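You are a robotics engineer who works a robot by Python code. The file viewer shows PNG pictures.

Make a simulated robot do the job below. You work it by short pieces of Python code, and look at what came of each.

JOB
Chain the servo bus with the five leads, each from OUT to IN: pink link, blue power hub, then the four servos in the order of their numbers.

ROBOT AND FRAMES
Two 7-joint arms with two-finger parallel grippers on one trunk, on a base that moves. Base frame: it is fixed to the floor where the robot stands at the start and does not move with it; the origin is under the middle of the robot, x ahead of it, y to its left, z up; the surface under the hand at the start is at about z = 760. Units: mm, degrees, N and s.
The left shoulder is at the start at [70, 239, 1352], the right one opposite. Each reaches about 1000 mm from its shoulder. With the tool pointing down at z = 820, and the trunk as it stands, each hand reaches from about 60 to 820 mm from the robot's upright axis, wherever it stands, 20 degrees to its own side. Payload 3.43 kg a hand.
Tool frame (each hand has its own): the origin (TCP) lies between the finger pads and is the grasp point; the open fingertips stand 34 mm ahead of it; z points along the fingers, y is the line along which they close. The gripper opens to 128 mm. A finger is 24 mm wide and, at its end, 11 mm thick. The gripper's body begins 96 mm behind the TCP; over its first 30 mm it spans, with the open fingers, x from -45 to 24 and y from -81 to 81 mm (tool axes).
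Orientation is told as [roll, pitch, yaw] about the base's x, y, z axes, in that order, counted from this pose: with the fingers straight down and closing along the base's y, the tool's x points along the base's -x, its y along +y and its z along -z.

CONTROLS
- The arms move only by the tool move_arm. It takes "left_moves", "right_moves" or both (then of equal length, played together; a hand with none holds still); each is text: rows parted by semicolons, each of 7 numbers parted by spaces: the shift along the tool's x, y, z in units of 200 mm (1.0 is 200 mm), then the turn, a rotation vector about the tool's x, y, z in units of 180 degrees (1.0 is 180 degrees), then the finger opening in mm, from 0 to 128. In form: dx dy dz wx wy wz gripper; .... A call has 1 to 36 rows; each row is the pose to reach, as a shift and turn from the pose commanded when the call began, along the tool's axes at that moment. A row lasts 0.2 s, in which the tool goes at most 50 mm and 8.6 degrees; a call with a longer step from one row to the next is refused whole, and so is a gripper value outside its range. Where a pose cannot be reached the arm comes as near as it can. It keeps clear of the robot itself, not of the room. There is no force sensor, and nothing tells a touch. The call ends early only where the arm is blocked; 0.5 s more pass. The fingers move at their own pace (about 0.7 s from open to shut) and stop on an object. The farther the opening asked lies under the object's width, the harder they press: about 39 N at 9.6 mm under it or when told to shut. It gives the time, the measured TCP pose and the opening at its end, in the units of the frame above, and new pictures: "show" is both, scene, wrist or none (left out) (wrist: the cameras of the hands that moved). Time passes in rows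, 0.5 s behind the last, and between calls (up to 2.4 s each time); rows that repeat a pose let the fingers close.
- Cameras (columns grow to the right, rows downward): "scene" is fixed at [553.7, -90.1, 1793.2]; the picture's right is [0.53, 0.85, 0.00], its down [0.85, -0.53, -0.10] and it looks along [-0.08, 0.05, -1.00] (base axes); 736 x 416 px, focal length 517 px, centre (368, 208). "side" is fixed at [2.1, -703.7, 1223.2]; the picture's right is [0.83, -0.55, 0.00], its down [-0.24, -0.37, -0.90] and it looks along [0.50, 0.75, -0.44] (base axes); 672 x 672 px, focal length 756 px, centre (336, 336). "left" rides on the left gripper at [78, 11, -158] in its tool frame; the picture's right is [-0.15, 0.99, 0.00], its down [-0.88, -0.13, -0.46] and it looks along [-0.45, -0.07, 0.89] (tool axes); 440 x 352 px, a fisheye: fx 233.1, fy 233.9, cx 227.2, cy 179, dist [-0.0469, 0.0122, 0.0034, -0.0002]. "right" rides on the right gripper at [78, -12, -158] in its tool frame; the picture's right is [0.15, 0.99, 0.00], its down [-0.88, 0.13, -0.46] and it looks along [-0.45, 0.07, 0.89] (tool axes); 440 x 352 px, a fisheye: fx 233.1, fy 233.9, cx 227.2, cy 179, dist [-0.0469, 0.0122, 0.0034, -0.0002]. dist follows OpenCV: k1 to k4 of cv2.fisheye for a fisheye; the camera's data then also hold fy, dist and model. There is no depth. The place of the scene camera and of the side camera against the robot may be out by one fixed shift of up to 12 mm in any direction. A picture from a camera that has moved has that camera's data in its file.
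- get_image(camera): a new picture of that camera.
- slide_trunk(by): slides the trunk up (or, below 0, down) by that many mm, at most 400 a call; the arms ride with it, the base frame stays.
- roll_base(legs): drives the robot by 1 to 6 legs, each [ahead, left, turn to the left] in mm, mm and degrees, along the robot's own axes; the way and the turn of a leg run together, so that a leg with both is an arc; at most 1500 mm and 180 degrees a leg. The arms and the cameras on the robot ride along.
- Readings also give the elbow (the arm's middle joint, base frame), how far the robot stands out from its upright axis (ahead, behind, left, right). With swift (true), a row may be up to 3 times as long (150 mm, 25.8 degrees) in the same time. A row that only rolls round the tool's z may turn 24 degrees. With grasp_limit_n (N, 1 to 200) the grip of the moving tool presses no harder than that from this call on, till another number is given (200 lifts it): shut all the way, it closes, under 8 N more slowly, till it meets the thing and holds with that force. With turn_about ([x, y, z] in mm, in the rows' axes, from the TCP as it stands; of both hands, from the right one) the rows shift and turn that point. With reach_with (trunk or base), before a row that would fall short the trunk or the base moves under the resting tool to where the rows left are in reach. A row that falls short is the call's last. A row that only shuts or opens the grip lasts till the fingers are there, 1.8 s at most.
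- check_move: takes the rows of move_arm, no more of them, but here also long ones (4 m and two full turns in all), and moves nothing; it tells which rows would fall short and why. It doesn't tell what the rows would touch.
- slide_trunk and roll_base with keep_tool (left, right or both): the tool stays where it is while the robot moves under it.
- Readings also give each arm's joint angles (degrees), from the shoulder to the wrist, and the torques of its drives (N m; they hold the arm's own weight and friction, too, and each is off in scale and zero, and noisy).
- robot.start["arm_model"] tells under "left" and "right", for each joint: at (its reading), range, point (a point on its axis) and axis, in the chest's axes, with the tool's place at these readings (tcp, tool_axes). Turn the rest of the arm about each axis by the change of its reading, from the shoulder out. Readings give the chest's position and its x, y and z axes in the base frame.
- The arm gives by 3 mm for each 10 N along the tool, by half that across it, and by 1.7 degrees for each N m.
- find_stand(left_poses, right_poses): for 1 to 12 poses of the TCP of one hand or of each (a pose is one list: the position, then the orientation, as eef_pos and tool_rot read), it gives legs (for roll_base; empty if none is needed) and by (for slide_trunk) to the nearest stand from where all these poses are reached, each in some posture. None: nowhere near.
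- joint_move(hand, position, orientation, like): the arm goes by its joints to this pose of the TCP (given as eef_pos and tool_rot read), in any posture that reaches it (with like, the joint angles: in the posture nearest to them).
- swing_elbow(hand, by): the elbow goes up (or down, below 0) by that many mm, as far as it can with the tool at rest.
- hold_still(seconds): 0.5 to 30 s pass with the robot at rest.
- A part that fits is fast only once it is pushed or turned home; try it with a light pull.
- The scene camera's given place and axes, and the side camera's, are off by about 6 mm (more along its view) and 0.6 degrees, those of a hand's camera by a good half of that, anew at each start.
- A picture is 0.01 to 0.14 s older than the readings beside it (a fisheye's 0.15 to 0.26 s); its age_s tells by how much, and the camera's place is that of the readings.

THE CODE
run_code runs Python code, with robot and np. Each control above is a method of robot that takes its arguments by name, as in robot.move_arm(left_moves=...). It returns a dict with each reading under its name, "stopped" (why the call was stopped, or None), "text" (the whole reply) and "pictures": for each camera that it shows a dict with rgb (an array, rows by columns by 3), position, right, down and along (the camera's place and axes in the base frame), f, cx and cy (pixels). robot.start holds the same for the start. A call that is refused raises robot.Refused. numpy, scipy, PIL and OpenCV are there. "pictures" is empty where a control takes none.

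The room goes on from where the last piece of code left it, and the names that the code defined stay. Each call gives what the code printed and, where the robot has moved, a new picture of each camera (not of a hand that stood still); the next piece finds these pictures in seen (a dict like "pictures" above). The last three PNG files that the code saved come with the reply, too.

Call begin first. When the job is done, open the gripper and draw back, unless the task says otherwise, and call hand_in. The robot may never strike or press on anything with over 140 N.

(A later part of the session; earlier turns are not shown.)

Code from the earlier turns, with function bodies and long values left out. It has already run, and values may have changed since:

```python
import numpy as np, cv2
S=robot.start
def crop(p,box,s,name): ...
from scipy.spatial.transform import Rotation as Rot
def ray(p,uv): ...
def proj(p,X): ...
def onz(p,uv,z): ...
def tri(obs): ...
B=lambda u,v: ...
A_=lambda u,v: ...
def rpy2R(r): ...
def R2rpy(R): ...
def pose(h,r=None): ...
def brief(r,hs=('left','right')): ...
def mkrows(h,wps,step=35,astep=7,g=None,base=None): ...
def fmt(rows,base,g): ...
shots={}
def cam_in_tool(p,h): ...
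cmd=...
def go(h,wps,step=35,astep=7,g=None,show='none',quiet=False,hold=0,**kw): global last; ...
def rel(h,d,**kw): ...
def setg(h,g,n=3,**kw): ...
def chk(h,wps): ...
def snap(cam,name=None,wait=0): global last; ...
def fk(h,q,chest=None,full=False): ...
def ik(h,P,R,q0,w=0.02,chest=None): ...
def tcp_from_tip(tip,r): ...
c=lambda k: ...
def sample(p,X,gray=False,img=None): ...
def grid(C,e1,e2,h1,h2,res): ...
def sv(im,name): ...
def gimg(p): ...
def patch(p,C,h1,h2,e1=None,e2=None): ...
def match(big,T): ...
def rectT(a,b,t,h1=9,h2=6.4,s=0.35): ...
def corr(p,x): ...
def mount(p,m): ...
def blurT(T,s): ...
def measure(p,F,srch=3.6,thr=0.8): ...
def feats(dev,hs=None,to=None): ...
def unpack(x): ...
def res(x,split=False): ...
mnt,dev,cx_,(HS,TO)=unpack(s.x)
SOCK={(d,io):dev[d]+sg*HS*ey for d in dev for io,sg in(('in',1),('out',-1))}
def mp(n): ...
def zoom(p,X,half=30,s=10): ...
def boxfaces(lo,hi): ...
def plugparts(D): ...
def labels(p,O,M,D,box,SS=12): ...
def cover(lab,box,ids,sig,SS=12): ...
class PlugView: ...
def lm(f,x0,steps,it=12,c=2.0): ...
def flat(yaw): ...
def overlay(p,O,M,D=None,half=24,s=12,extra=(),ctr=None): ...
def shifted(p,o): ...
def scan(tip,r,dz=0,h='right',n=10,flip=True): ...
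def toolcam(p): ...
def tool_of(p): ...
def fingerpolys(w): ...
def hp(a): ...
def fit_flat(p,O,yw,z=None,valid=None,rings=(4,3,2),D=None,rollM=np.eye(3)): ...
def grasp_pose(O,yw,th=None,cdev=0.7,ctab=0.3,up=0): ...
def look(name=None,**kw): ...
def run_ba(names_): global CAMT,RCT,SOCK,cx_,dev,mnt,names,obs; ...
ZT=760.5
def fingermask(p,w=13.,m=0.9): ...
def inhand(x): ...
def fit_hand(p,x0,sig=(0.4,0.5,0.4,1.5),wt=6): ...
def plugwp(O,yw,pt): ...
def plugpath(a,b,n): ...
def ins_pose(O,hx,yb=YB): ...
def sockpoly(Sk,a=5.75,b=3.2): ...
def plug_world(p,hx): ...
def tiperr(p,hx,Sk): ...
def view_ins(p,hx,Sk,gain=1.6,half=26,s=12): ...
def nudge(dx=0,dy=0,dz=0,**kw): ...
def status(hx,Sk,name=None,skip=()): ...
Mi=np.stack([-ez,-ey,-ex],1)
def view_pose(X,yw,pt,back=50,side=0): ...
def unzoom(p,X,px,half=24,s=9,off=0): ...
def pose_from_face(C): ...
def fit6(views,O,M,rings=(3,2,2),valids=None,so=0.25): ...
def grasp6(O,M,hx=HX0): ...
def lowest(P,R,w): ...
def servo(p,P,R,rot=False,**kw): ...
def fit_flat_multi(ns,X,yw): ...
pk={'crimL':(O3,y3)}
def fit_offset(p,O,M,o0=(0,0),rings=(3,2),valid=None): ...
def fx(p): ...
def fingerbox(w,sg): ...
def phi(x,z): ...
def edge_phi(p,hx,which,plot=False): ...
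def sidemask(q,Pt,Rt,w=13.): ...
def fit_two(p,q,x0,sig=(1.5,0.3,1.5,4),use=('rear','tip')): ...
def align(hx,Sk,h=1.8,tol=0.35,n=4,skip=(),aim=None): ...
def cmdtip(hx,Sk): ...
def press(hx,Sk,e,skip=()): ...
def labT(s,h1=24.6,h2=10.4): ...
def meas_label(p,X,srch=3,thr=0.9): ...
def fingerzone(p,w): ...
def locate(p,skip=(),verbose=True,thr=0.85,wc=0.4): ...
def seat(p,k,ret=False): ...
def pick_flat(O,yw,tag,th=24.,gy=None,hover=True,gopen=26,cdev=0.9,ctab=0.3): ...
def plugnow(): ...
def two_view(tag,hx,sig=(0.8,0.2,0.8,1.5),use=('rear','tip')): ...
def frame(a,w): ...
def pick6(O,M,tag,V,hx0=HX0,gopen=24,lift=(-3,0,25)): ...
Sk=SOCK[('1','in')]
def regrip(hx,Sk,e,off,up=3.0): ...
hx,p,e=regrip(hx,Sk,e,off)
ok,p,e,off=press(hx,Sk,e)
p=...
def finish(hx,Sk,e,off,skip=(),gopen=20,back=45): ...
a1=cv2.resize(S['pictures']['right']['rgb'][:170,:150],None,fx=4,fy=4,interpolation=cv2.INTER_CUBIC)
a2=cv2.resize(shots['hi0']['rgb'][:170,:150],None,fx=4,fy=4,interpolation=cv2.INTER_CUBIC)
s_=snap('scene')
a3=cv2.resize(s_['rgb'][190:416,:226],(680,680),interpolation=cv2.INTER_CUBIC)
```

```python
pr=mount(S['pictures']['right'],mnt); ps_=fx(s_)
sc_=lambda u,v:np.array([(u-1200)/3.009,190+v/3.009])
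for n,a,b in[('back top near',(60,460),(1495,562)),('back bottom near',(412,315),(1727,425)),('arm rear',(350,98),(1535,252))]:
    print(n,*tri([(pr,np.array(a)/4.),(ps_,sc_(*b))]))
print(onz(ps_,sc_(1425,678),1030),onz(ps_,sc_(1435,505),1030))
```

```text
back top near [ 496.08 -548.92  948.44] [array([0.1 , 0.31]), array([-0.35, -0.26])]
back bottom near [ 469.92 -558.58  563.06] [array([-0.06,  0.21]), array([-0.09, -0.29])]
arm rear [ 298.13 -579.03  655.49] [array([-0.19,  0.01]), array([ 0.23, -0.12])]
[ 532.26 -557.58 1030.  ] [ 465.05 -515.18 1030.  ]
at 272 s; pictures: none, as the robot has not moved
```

```python
O,yw=pk['redL']
P,R=grasp_pose(O,yw,up=70)
wp=[plugwp((490,10,860),178,30),plugwp((420,10,855),135,0),(P,R)]; r=chk('right',wp+[grasp_pose(O,yw)])
if 'every row' in r['text']:
    go('right',wp,g=32)
    hx=pick_flat(O,yw,'r1')
```

```text
every row is in reach
right cmd [332.43 -15.03 866.74] [  0.   -24.    90.78] err [-0.03  1.33  0.86] [-0.2   0.27  0.04] w 31.8 J [26, 30, -68, 129, 42, -84, -11] elb [248, -427, 1011]
right cmd [332.43 -15.03 831.74] [  0.   -24.    90.78] err [-1.23 -0.07 -1.54] [-0.2   0.27  0.04] w 31.8 J [24, 31, -69, 125, 39, -79, -14] elb [234, -432, 1006]
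 locate n=1 rms 0.02 [-0.23 -0.35 -1.07 -0.05  0.07 -0.01] tool-cmd [-1.34 -0.24 -1.4 ] [-0.13  0.24  0.  ]
plug [333.14   9.98 765.4 ] 90.74346529842036 0.5839354816725579
right cmd [334.82 -15.48 802.14] [ -0.   -24.    90.74] err [-1.52 -0.52  0.46] [0.2  0.19 0.04] w 26.0 J [22, 31, -70, 121, 38, -74, -17] elb [226, -432, 1004]
 locate n=1 rms 0.01 [-0.31  0.4  -0.11  0.01  0.02  0.05] tool-cmd [-1.06 -0.53  0.14] [0.14 0.11 0.02]
plug [332.48  10.52 765.4 ] 89.47057380696228 0.6733533478925446
right cmd [333.3  -14.64 796.61] [  0.   -24.    89.47] err [-0.3   0.14 -0.71] [0.3  0.09 0.17] w 21.7 J [21, 31, -70, 120, 37, -74, -16] elb [218, -433, 997]
 locate n=1 rms 0.02 [-0.5   0.46 -0.36  0.    0.05  0.06] tool-cmd [-0.89  0.79 -0.81] [0.16 0.08 0.14]
plug [332.71  10.66 765.4 ] 89.30477363917478 0.6107771379372187 target-tool [-0.01 -1.19  0.94]
right cmd [333.29 -15.83 797.55] [  0.  -24.   89.3] err [-1.89 -0.47 -1.15] [ 0.2  -0.28 -0.13] w 11.6 J [21, 31, -70, 121, 36, -74, -16] elb [217, -432, 996]
 locate n=1 rms 0.01 [-0.27  0.2  -0.27 -0.    0.03  0.03] tool-cmd [-1.54  0.17 -0.56] [ 0.07 -0.1  -0.06]
hand prior [-11.15  -0.05  39.58  24.06]
 locate n=1 rms 0.01 [-0.4   0.18 -0.46 -0.01  0.06  0.03] tool-cmd [-1.67  0.4  -0.95] [ 0.09 -0.09 -0.07]
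fit_two [-11.37  -0.05  39.58  24.3    0.     0.  ] edges {'rear': array([-19.63, -19.59,  27.69]), 'tip': array([-25.51, -25.47,  55.39])} [ 0.42 -0.33 -0.36  0.   -0.01  0.33  0.    0.  ]
at 286 s; pictures: scene, right, side, a.png
```

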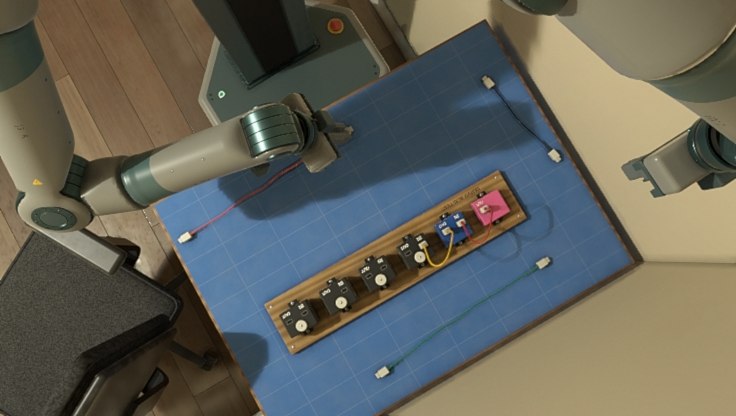

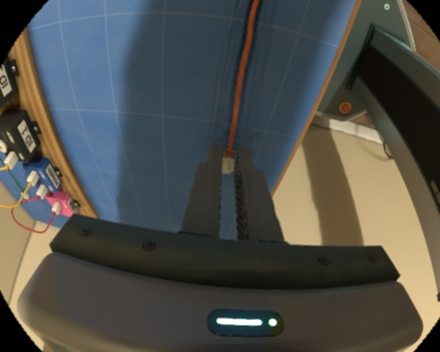

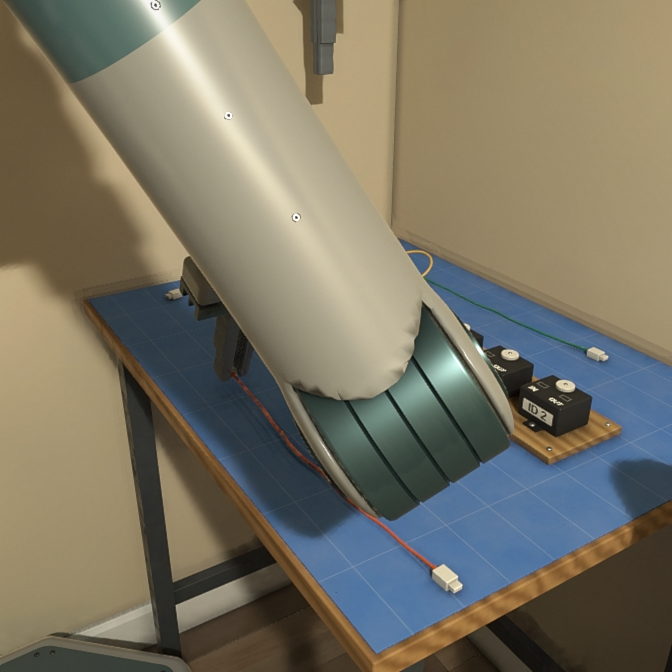

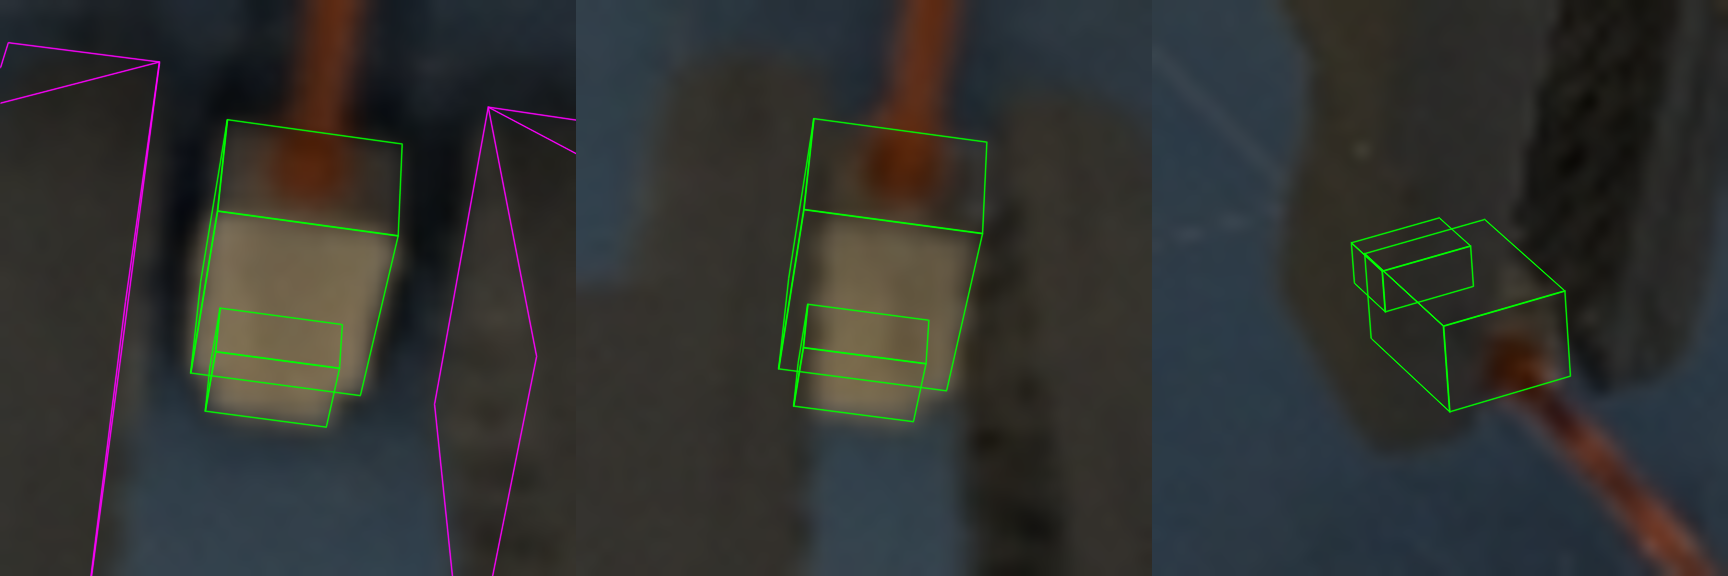

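```python
a=plugnow(); b=(410,10,810,130,-8); c_=(490,0,815,178,10)
go('right',plugpath(a,b,3)+plugpath(b,c_,3),astep=6,step=20)
h=two_view('r1f',hx)
```

```text
right cmd [494.32  -0.2  855.95] [  0.  10. 178.] err [0.48 0.3  0.05] [-0.  -0.  -0.2] w 11.6 J [58, 17, -93, 106, 47, -87, -87] elb [424, -334, 1128]
 locate n=10 rms 0.08 [-0.8   0.08 -0.46  0.02  0.03 -0.35] tool-cmd [-1.52  0.51 -0.96] [ 0.04  0.06 -0.3 ]
fit_two [-11.87  -0.1   40.01  24.26  -0.12   0.01] edges {'rear': array([-19.72, -19.68,  58.97]), 'tip': array([-25.56, -25.54,  82.9 ])} [ 0.45 -0.77 -0.62 -0.27  0.53 -0.02 -0.62  0.06]
at 291 s; pictures: scene, right, side, a.png
```

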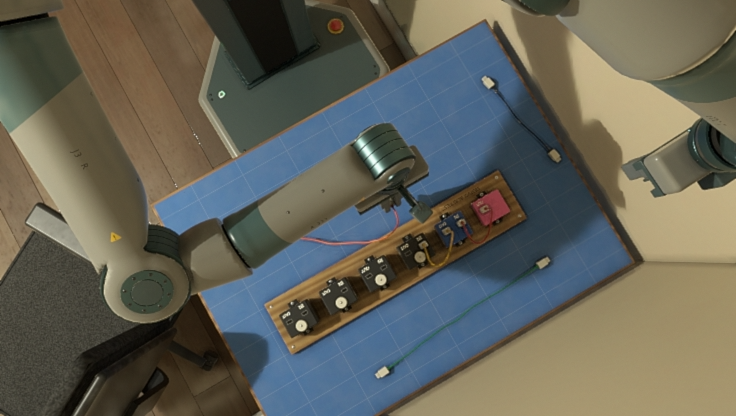

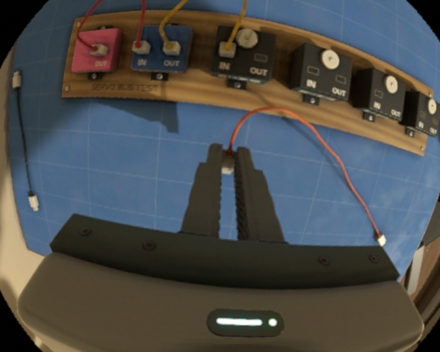

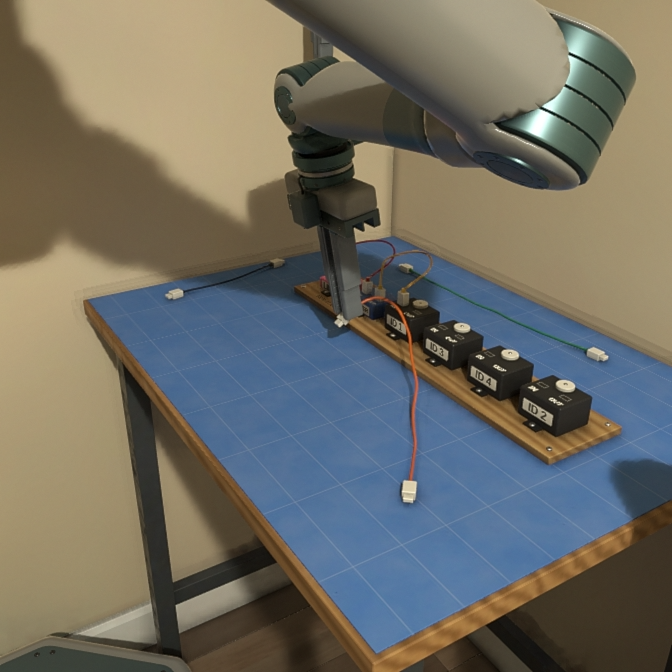

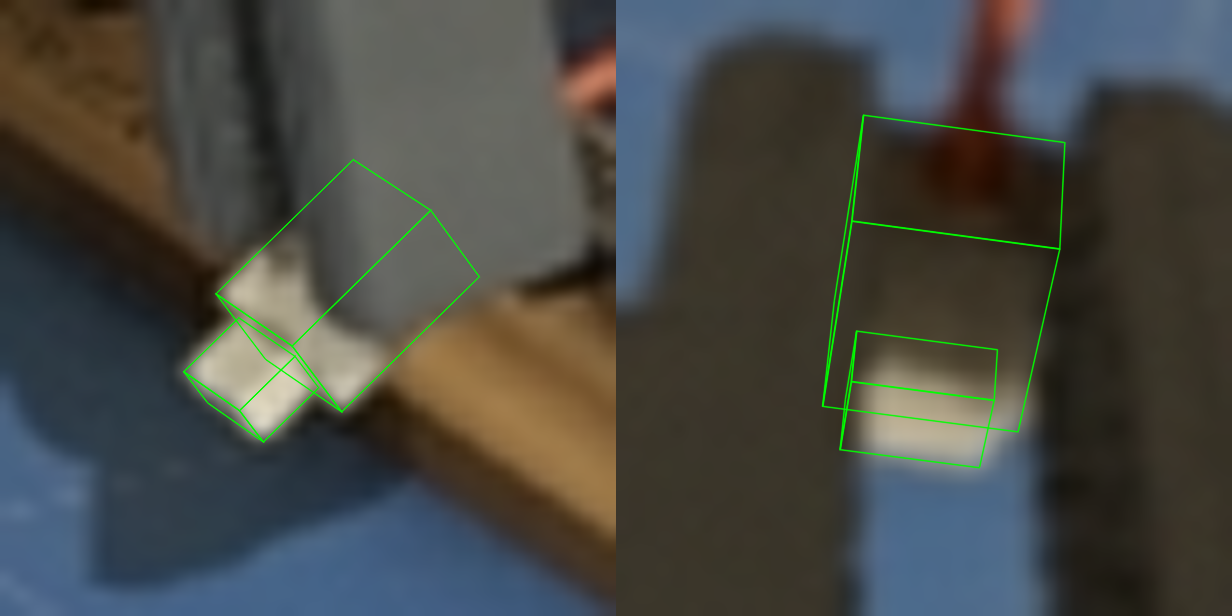

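```python
hx=h; Sk=SOCK[('1','out')]; AIM=np.array([0.9,0.35])
go('right',plugpath(plugnow(),(560,-24,838,177.9,90-hx[3]),4)+[ins_pose(Sk+[0,0,7+14],hx)],step=15,astep=6)
p,e=status(hx,Sk); i1=view_ins(p,hx,Sk)
p,e=align(hx,Sk)
sv(np.hstack([i1,view_ins(p,hx,Sk),overlay(fx(snap('side')),*plug_world(p,hx),half=26,extra=[sockpoly(Sk)])]),'a.png')
```

```text
right cmd [563.27 -19.19 855.  ] [  0.    65.74 177.9 ] err [-0.27  1.89 -0.6 ] [-0.25 -0.05  0.15] w 11.6 J [53, 14, -115, 102, -17, -96, -66] elb [399, -314, 1089]
tip [-0.96  1.59 13.59] cmdtip [ 0.  0. 14.] n 6 drot [-0.23 -0.02  0.22] tq [19.82, -1.74, 7.53, 3.63, -1.06, -0.54, 0.1] w 11.6
tip [-1.04  1.57 13.63] cmdtip [ 0.  0. 14.] n 6 drot [-0.22 -0.02  0.23] tq [19.93, -2.36, 7.82, 3.6, -1.06, -0.53, 0.12] w 11.6
tip [ 1.63 -1.16  1.72] cmdtip [ 1.94 -1.22  2.17] n 5 drot [-0.22  0.01  0.23] tq [19.99, -2.47, 7.58, 3.44, -1.01, -0.56, 0.09] w 11.6
tip [1.32 0.59 2.75] cmdtip [ 1.35 -0.01  2.25] n 5 drot [-0.17  0.02  0.31] tq [19.52, -1.8, 7.35, 3.64, -1.01, -0.46, 0.09] w 11.6
tip [0.86 0.15 1.68] cmdtip [ 1.02 -0.2   1.3 ] n 5 drot [-0.18 -0.01  0.3 ] tq [19.51, -1.62, 7.46, 3.51, -1.04, -0.53, 0.16] w 11.6
at 300 s; pictures: scene, right, side, a.png
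```

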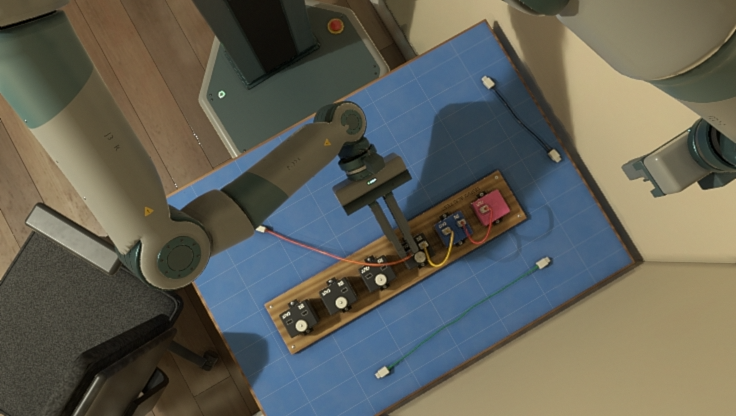

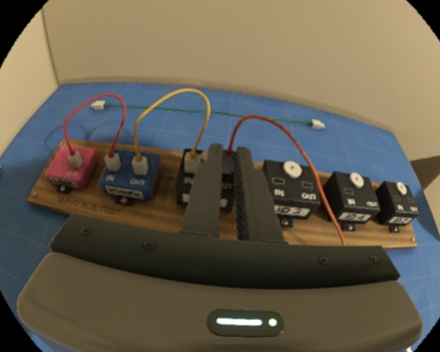

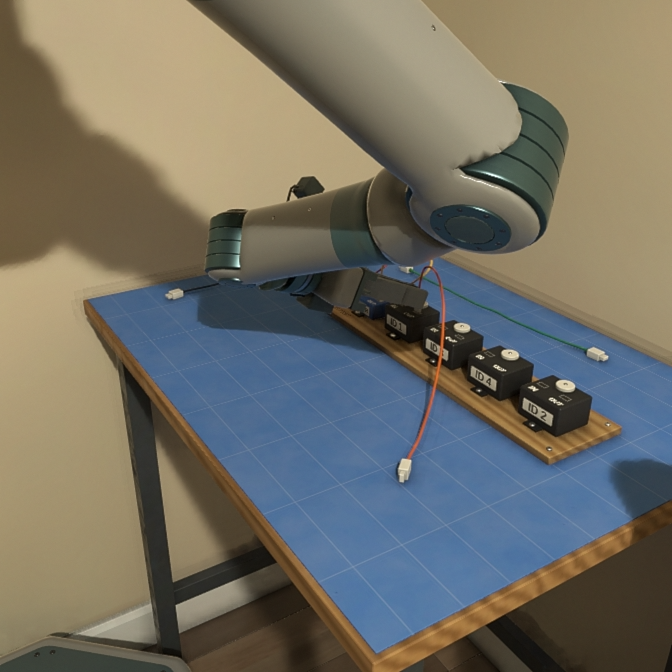

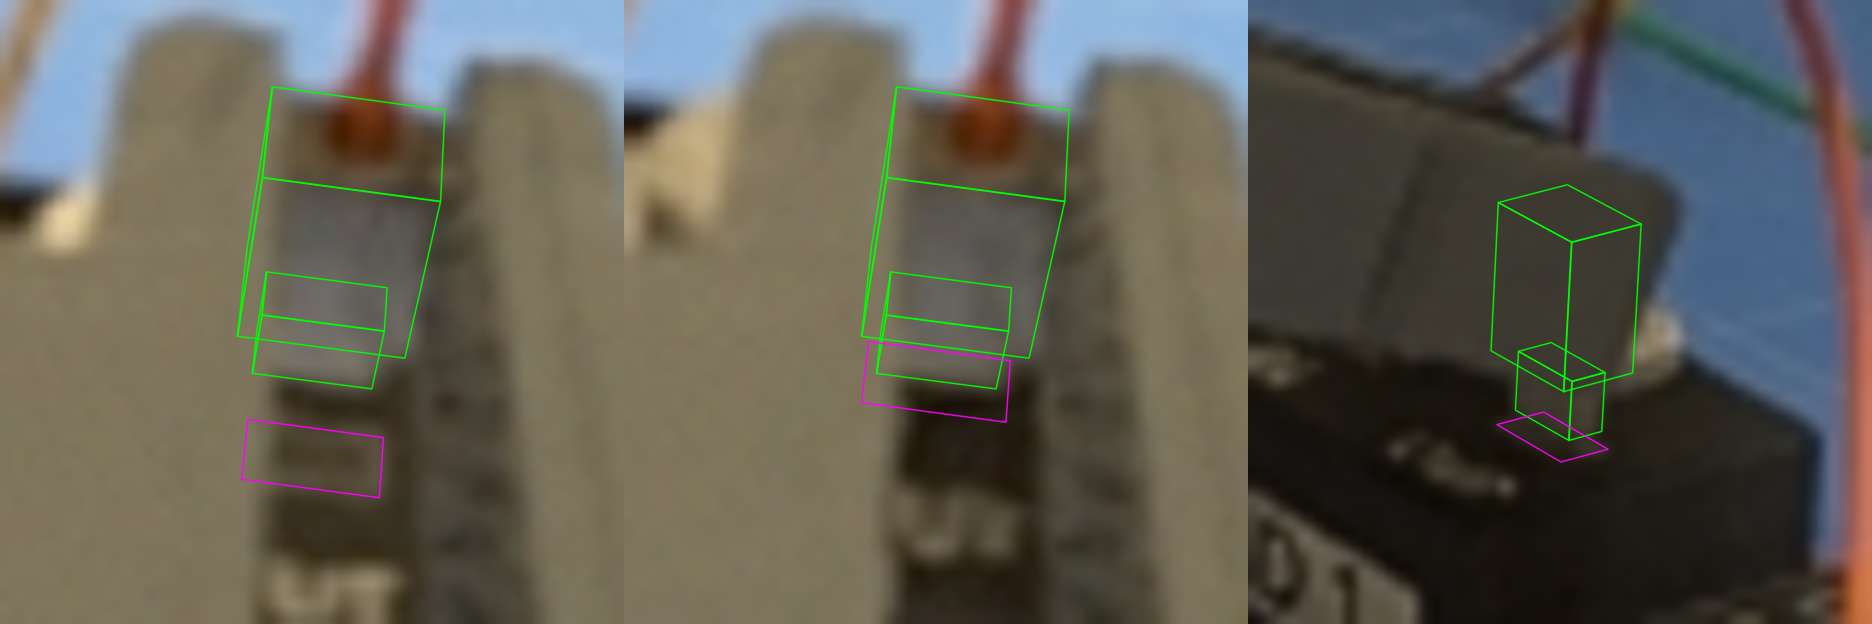

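```python
nudge(dz=22,step=10)
a=plugnow(); b=(605,-55,860,178,10); c_=(735,-95,860,178,10)
wp=plugpath(a,b,4)+plugpath(b,c_,4); r=chk('right',wp)
go('right',wp,astep=6,step=20)
p=snap('side',wait=0.5); crop(p,(330,230,660,520),3,'a.png')
```

```text
every row is in reach
right cmd [739.74 -95.27 901.46] [  0.  10. 178.] err [ 0.86 -1.03 -0.36] [ 0.3  -0.01  0.05] w 11.6 J [71, 17, -91, 67, 67, -71, -124] elb [467, -332, 1214]
at 306 s; pictures: scene, right, side, a.png
```

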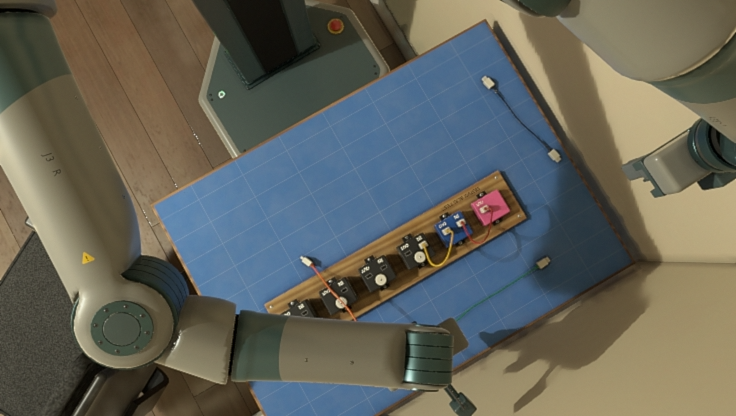

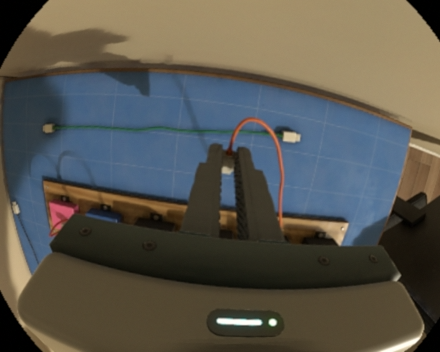

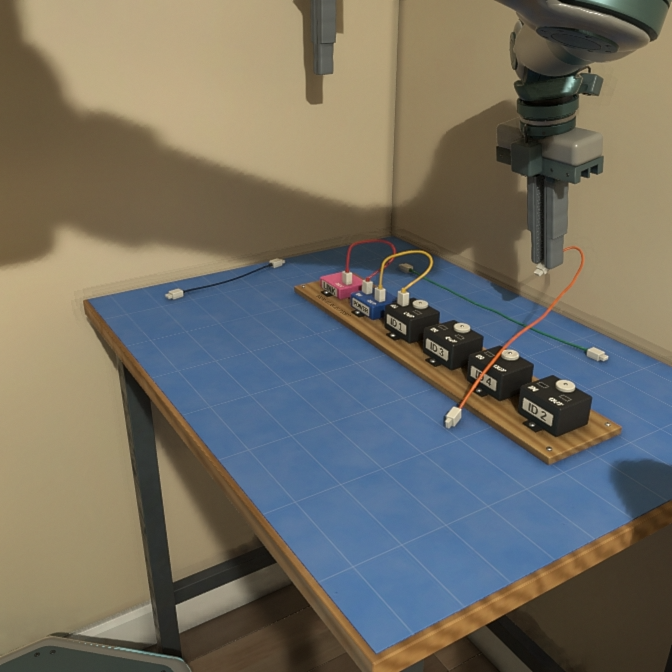

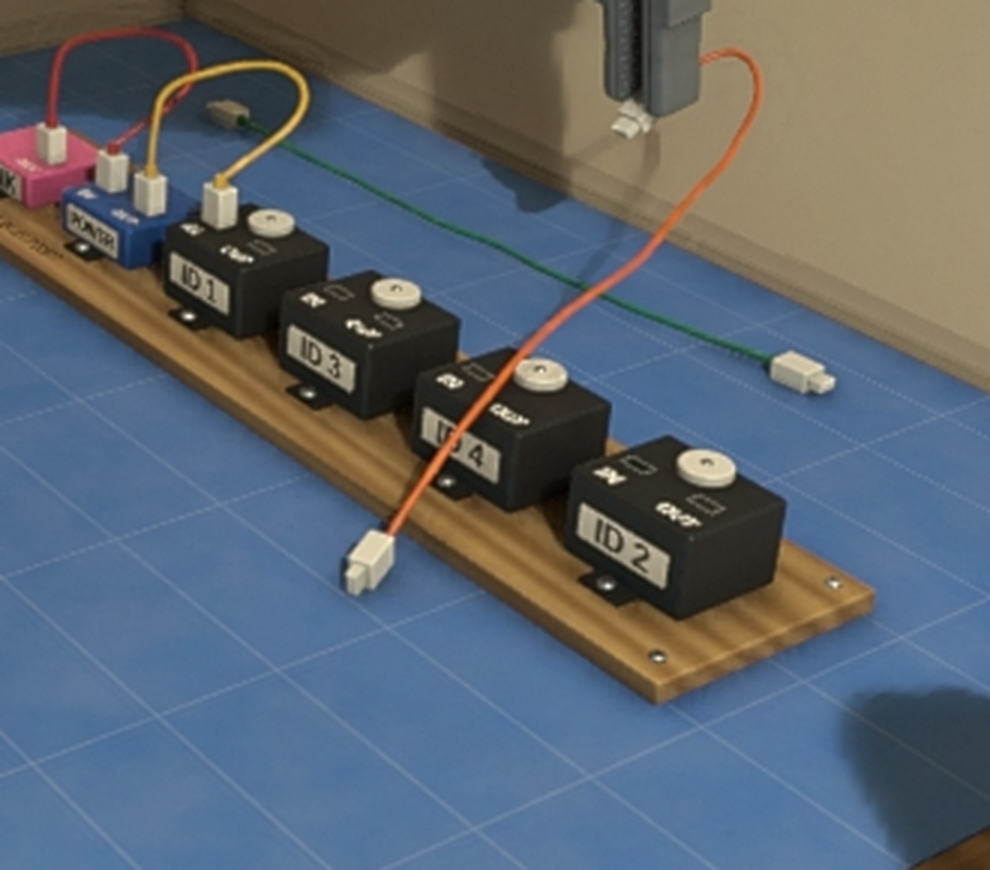

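```python
a=plugnow(); b=(670,-70,860,178,-5); c_=(615,-50,850,178,-20)
wp=plugpath(a,b,3)+plugpath(b,c_,3); r=chk('right',wp)
if 'every row' in r['text']: go('right',wp,astep=5,step=15)
p=snap('side',wait=0.5); crop(p,(330,230,660,520),3,'a.png')
```

```text
every row is in reach
right cmd [639.82 -50.97 883.53] [  0. -20. 178.] err [ 0.88 -0.13 -0.63] [-0.  -0.   0.1] w 11.6 J [68, 8, -86, 53, 86, -91, -133] elb [467, -269, 1190]
at 310 s; pictures: scene, right, side, a.png
```

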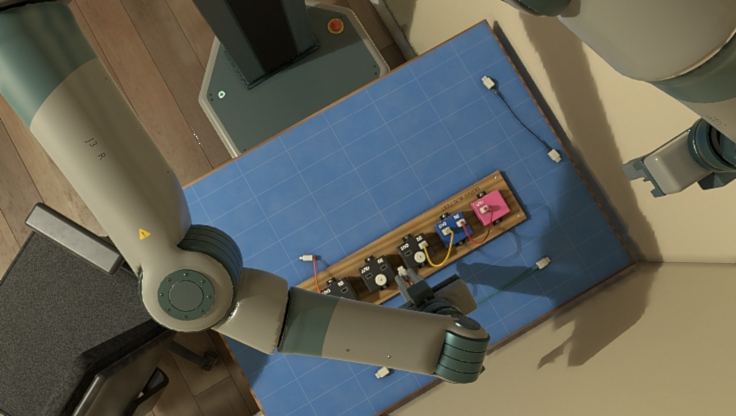

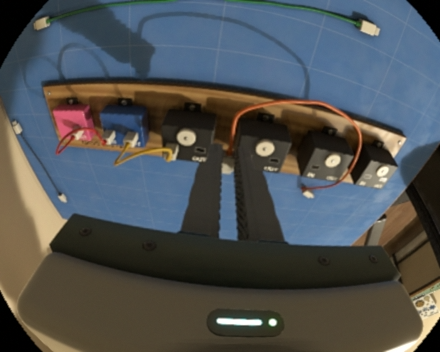

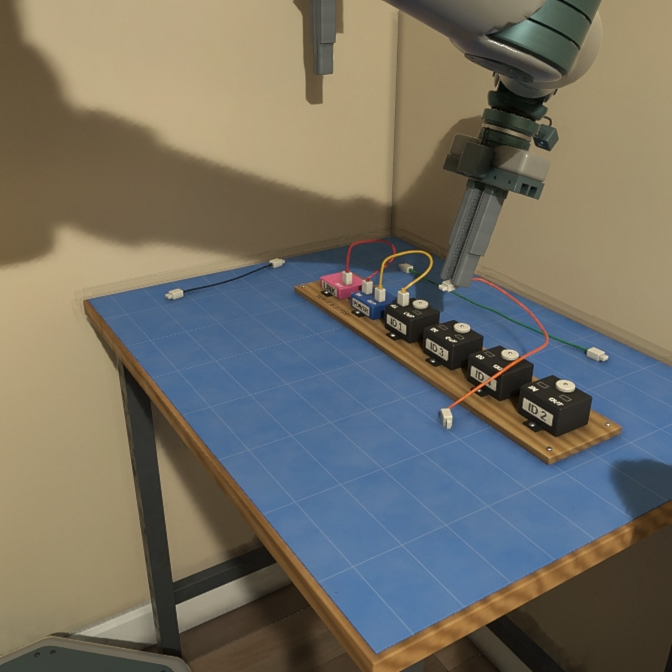

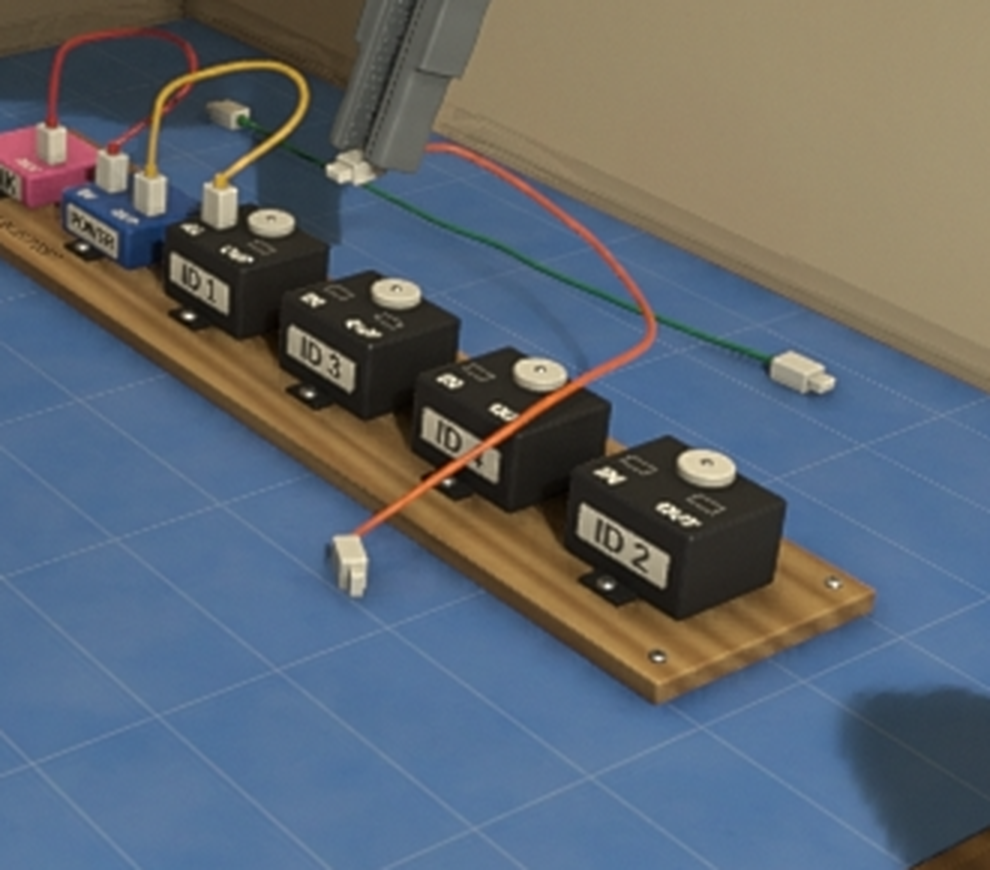

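```python
a=plugnow(); b=(605,-35,848,177.9,90-hx[3])
go('right',plugpath(a,b,5)+[ins_pose(Sk+[0,0,7+14],hx)],step=15,astep=5)
p,e=status(hx,Sk); i1=view_ins(p,hx,Sk)
p,e=align(hx,Sk)
sv(np.hstack([i1,view_ins(p,hx,Sk),overlay(fx(snap('side')),*plug_world(p,hx),half=26,extra=[sockpoly(Sk)])]),'a.png')
```

```text
right cmd [563.27 -19.19 855.  ] [  0.    65.74 177.9 ] err [0.13 0.19 0.2 ] [-0.2   0.35  0.04] w 11.6 J [53, 14, -115, 103, -16, -96, -65] elb [401, -316, 1089]
tip [-0.56  0.33 13.41] cmdtip [ 0.  0. 14.] n 5 drot [-0.1   0.37  0.22] tq [19.74, -2.21, 8.13, 3.46, -1.02, -0.55, 0.13] w 11.6
tip [-0.48  0.7  13.54] cmdtip [ 0.  0. 14.] n 5 drot [-0.1   0.37  0.24] tq [20.05, -2.46, 7.78, 3.62, -1.0, -0.52, 0.11] w 11.6
tip [1.62 0.56 2.16] cmdtip [ 1.38 -0.35  2.26] n 6 drot [-0.11  0.34  0.2 ] tq [19.46, -1.7, 7.91, 3.49, -1.06, -0.57, 0.13] w 11.6
tip [1.24 0.05 2.2 ] cmdtip [ 0.8  -0.51  1.9 ] n 6 drot [-0.12  0.3   0.19] tq [19.6, -1.98, 7.54, 3.3, -0.99, -0.53, 0.12] w 11.6
at 318 s; pictures: scene, right, side, a.png
```

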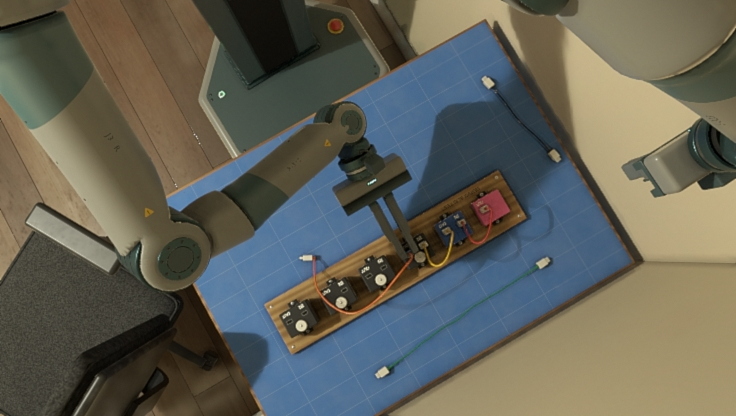

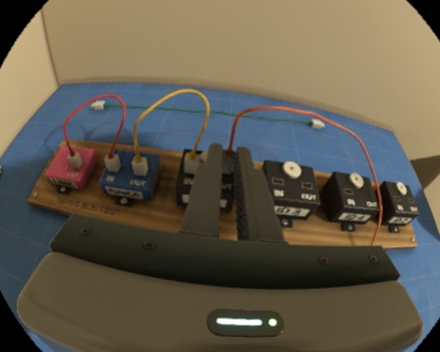

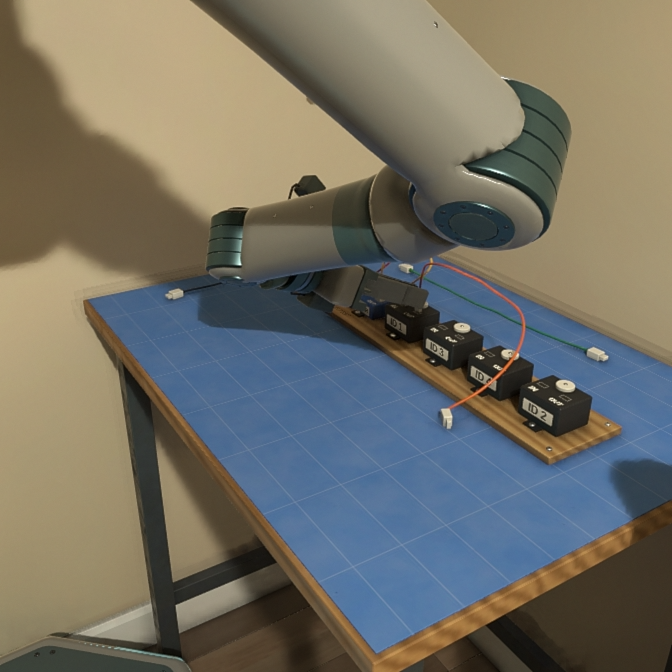

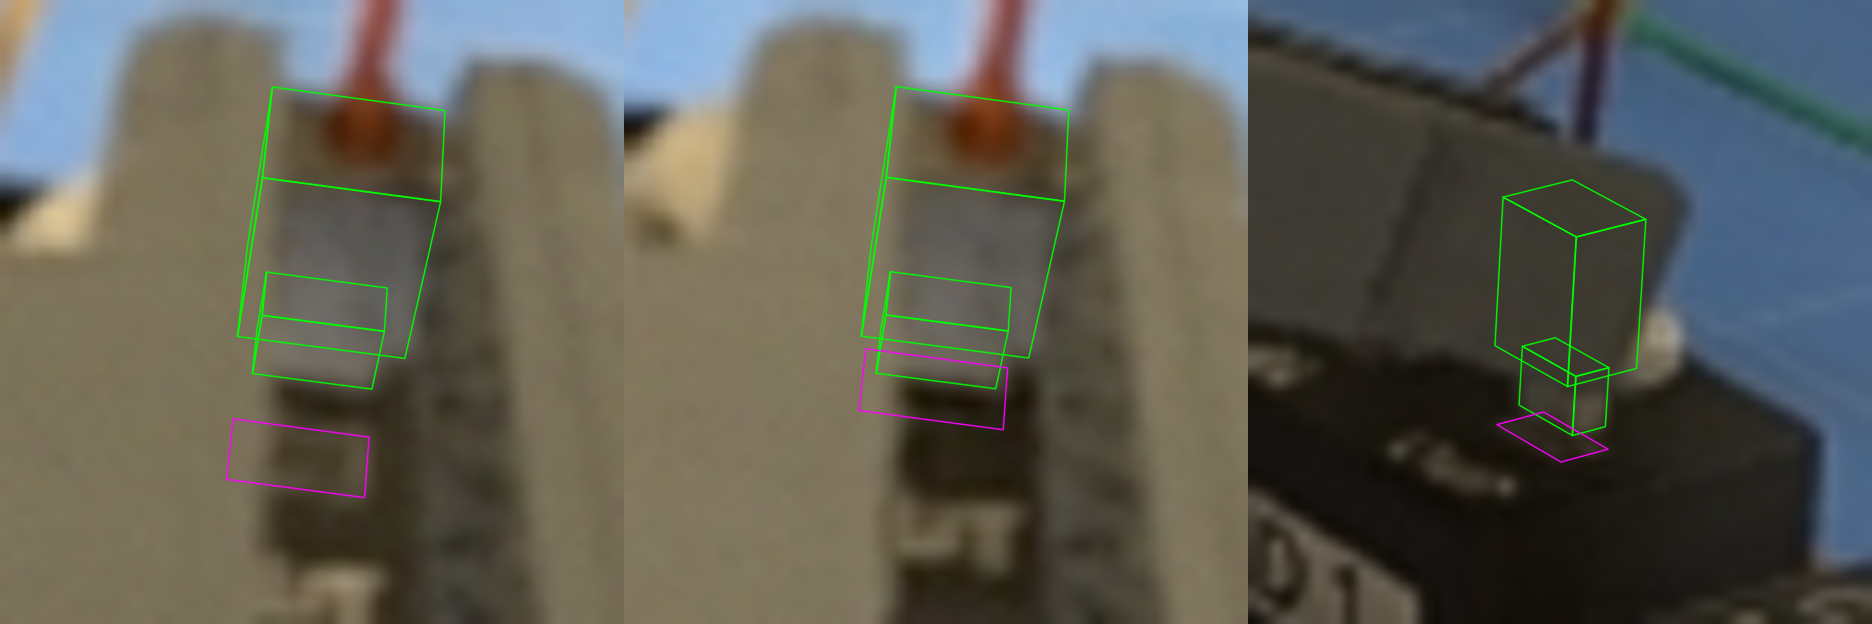

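```python
nudge(dx=-0.25,dy=0.2)
ok,p,e,off=press(hx,Sk,e)
if ok and e[2]<-7.2:
    p=finish(hx,Sk,e,off); print(seat(p,('1','out')))
    sv(np.hstack([overlay(p,Sk,Mi,half=26),zoom(p,Sk+[0,0,5],26,12)]),'a.png')
else: sv(view_ins(p,hx,Sk),'a.png')
```

```text
tip [0.48 1.02 0.41] cmdtip [ 0.55 -0.31  0.3 ] n 5 drot [-0.09  0.28  0.25] tq [19.19, -2.16, 7.28, 3.09, -0.75, -0.4, 0.19] w 11.6
tip [ 0.5   0.77 -0.94] cmdtip [ 0.55 -0.31 -1.3 ] n 6 drot [-0.08  0.01  0.22] tq [17.48, -2.24, 6.49, 3.99, -0.28, -0.34, 0.15] w 11.6
tip [ 0.45  0.76 -1.54] cmdtip [ 0.55 -0.31 -2.9 ] n 5 drot [-0.14 -0.06  0.16] tq [16.84, -2.5, 6.18, 3.36, -0.01, 0.24, 0.15] w 11.6
tip [ 0.41  0.52 -2.42] cmdtip [ 0.55 -0.31 -4.5 ] n 5 drot [ 0.   -0.03  0.31] tq [16.86, -0.92, 6.04, 2.52, 0.19, -0.04, 0.06] w 11.6
tip [ 0.52  0.67 -3.5 ] cmdtip [ 0.55 -0.31 -6.1 ] n 6 drot [-0.16 -0.15  0.11] tq [16.95, -1.29, 5.85, 2.13, 0.47, 0.4, 0.15] w 11.6
tip [ 0.48  0.67 -5.63] cmdtip [ 0.55 -0.31 -7.7 ] n 6 drot [ 0.1  -0.16  0.09] tq [16.59, -1.4, 6.16, 2.8, 0.11, 0.25, 0.19] w 11.6
tip [ 0.55  0.67 -7.25] cmdtip [ 0.55 -0.31 -9.3 ] n 5 drot [ 0.07 -0.25  0.06] tq [16.59, -2.02, 5.65, 2.35, 0.31, 0.37, 0.11] w 11.6
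tip [ 0.44  0.69 -7.3 ] cmdtip [  0.55  -0.31 -10.9 ] n 4 drot [ 0.2  -0.54  0.2 ] tq [14.65, -0.75, 4.68, 2.05, 1.12, 0.42, 0.13] w 11.6
tip [ 0.43  0.64 -7.41] cmdtip [  0.55  -0.31 -12.5 ] n 5 drot [ 0.17 -0.92  0.08] tq [11.6, -1.19, 3.39, 2.38, 2.12, 1.14, 0.13] w 11.6
tip [ 0.45  0.66 -7.45] cmdtip [  0.55  -0.31 -14.1 ] n 5 drot [ 0.19 -1.01  0.09] tq [11.14, -0.12, 2.98, 1.77, 2.41, 1.29, 0.19] w 11.6
depth -7.448860854575628 load 6.348748545987064
tip [ 0.4   0.67 -7.31] cmdtip [ 0.55 -0.31 -6.05] n 7 drot [0.2  0.36 0.27] tq [20.88, -0.27, 7.8, 3.16, -1.11, -1.28, 0.03] w 11.6
pull moved it by 0.14
tip [ 0.45  0.65 -7.53] cmdtip [  0.55  -0.31 -15.25] n 5 drot [ 0.12 -1.09 -0.08] tq [11.44, -0.46, 3.23, 1.31, 2.71, 1.87, 0.13] w 11.6
right cmd [522.81 -18.02 854.95] [  0.    65.74 177.9 ] err [ 1.19 -0.68 -0.45] [0.17 0.13 0.16] w 19.7 J [51, 14, -116, 106, -19, -101, -65] elb [388, -317, 1075]
 locate n=5 rms 0.10 [ 0.53  0.23 -0.62  0.01 -0.    0.01] tool-cmd [ 1.07 -0.19 -0.77] [0.1  0.1  0.14]
[0.54 0.29]
at 337 s; pictures: scene, right, side, a.png
```

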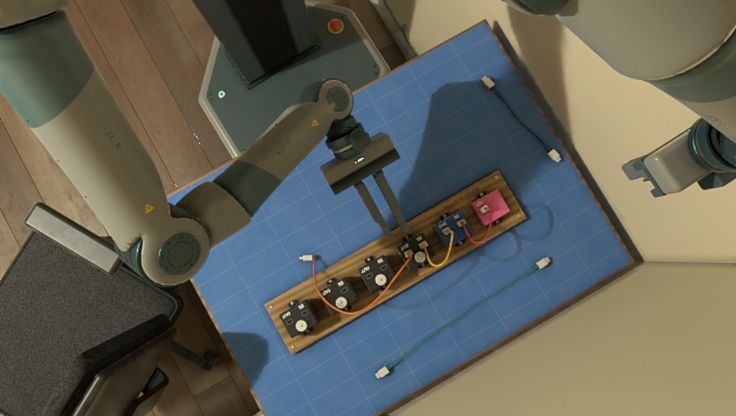

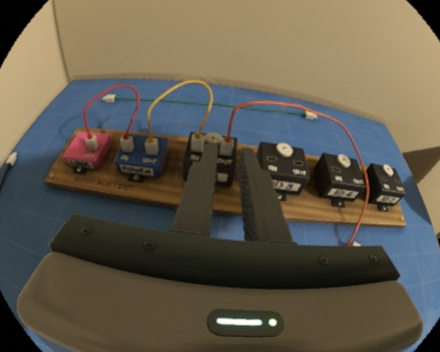

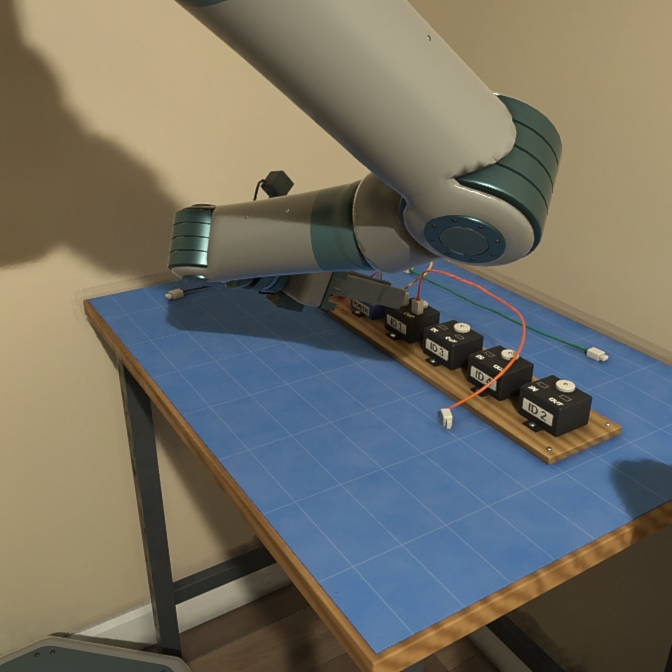

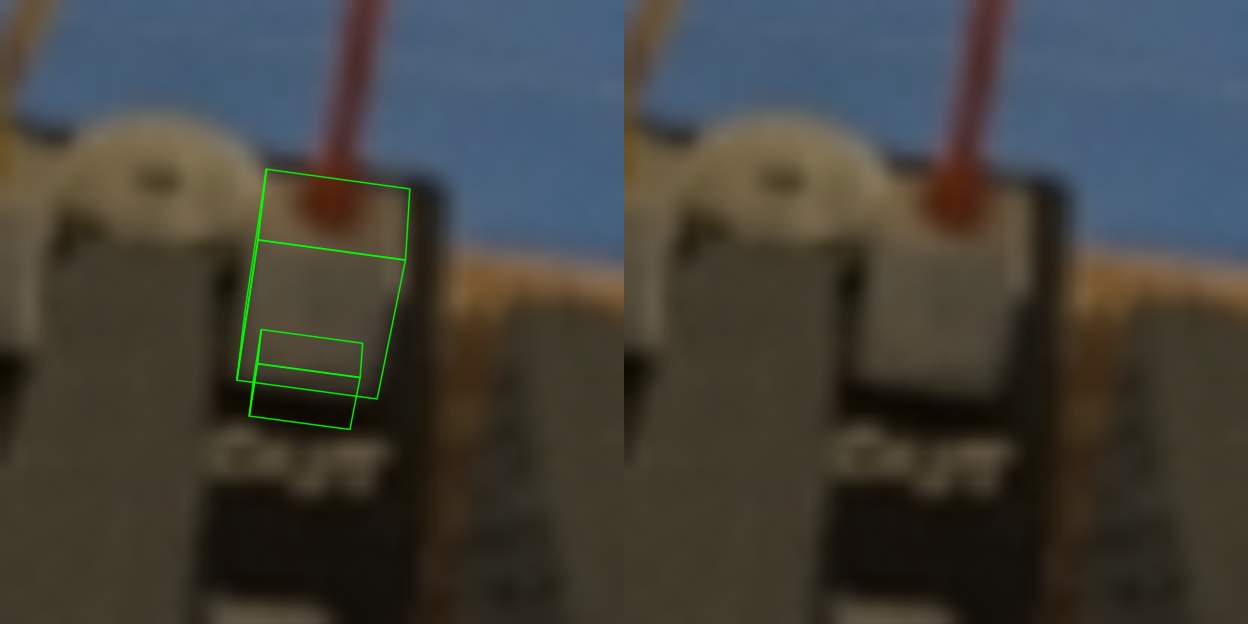

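```python
q=fx(snap('side')); s_=fx(snap('scene'))
X,e_=tri([(q,np.array([446,418.])),(s_,np.array([307,258.]))]); print(X,e_)
RN=Rot.from_euler('x',90,degrees=True).as_matrix()
R=rpy2R((0,0,70)); P=np.array([X[0],X[1],ZT+34+50])
wp=[plugwp((490,-40,860),178,25),plugwp((460,-120,880),125,5),(P+[0,0,25],R),(P,R)]; r=chk('right',wp)
go('right',wp,g=30)
p=look('n1'); O,yw,e=fit_flat(p,X+5*flat(250)[:,0],250,z=ZT+6.4,rollM=RN); print(O,yw,e)
sv(np.hstack([overlay(p,O,flat(yw)@RN),overlay(q,O,flat(yw)@RN)]),'a.png')
```

```text
[ 499.92 -190.15  766.65] [array([ 0.5 , -0.06]), array([-0.03, -0.26])]
every row is in reach
right cmd [ 499.92 -190.15  844.5 ] [ 0.  0. 70.] err [ 0.28 -0.05 -0.6 ] [0.07 0.19 0.1 ] w 29.7 J [41, 38, -67, 108, 52, -92, -8] elb [314, -476, 1090]
 locate n=4 rms 0.02 [-0.59 -0.59 -0.09 -0.04  0.04 -0.01] tool-cmd [-1.42 -0.49 -0.73] [0.02 0.15 0.08]
[ 495.48 -195.86  766.9 ] 238.6788080635341 0.6313573581751891
at 343 s; pictures: scene, right, side, a.png
```

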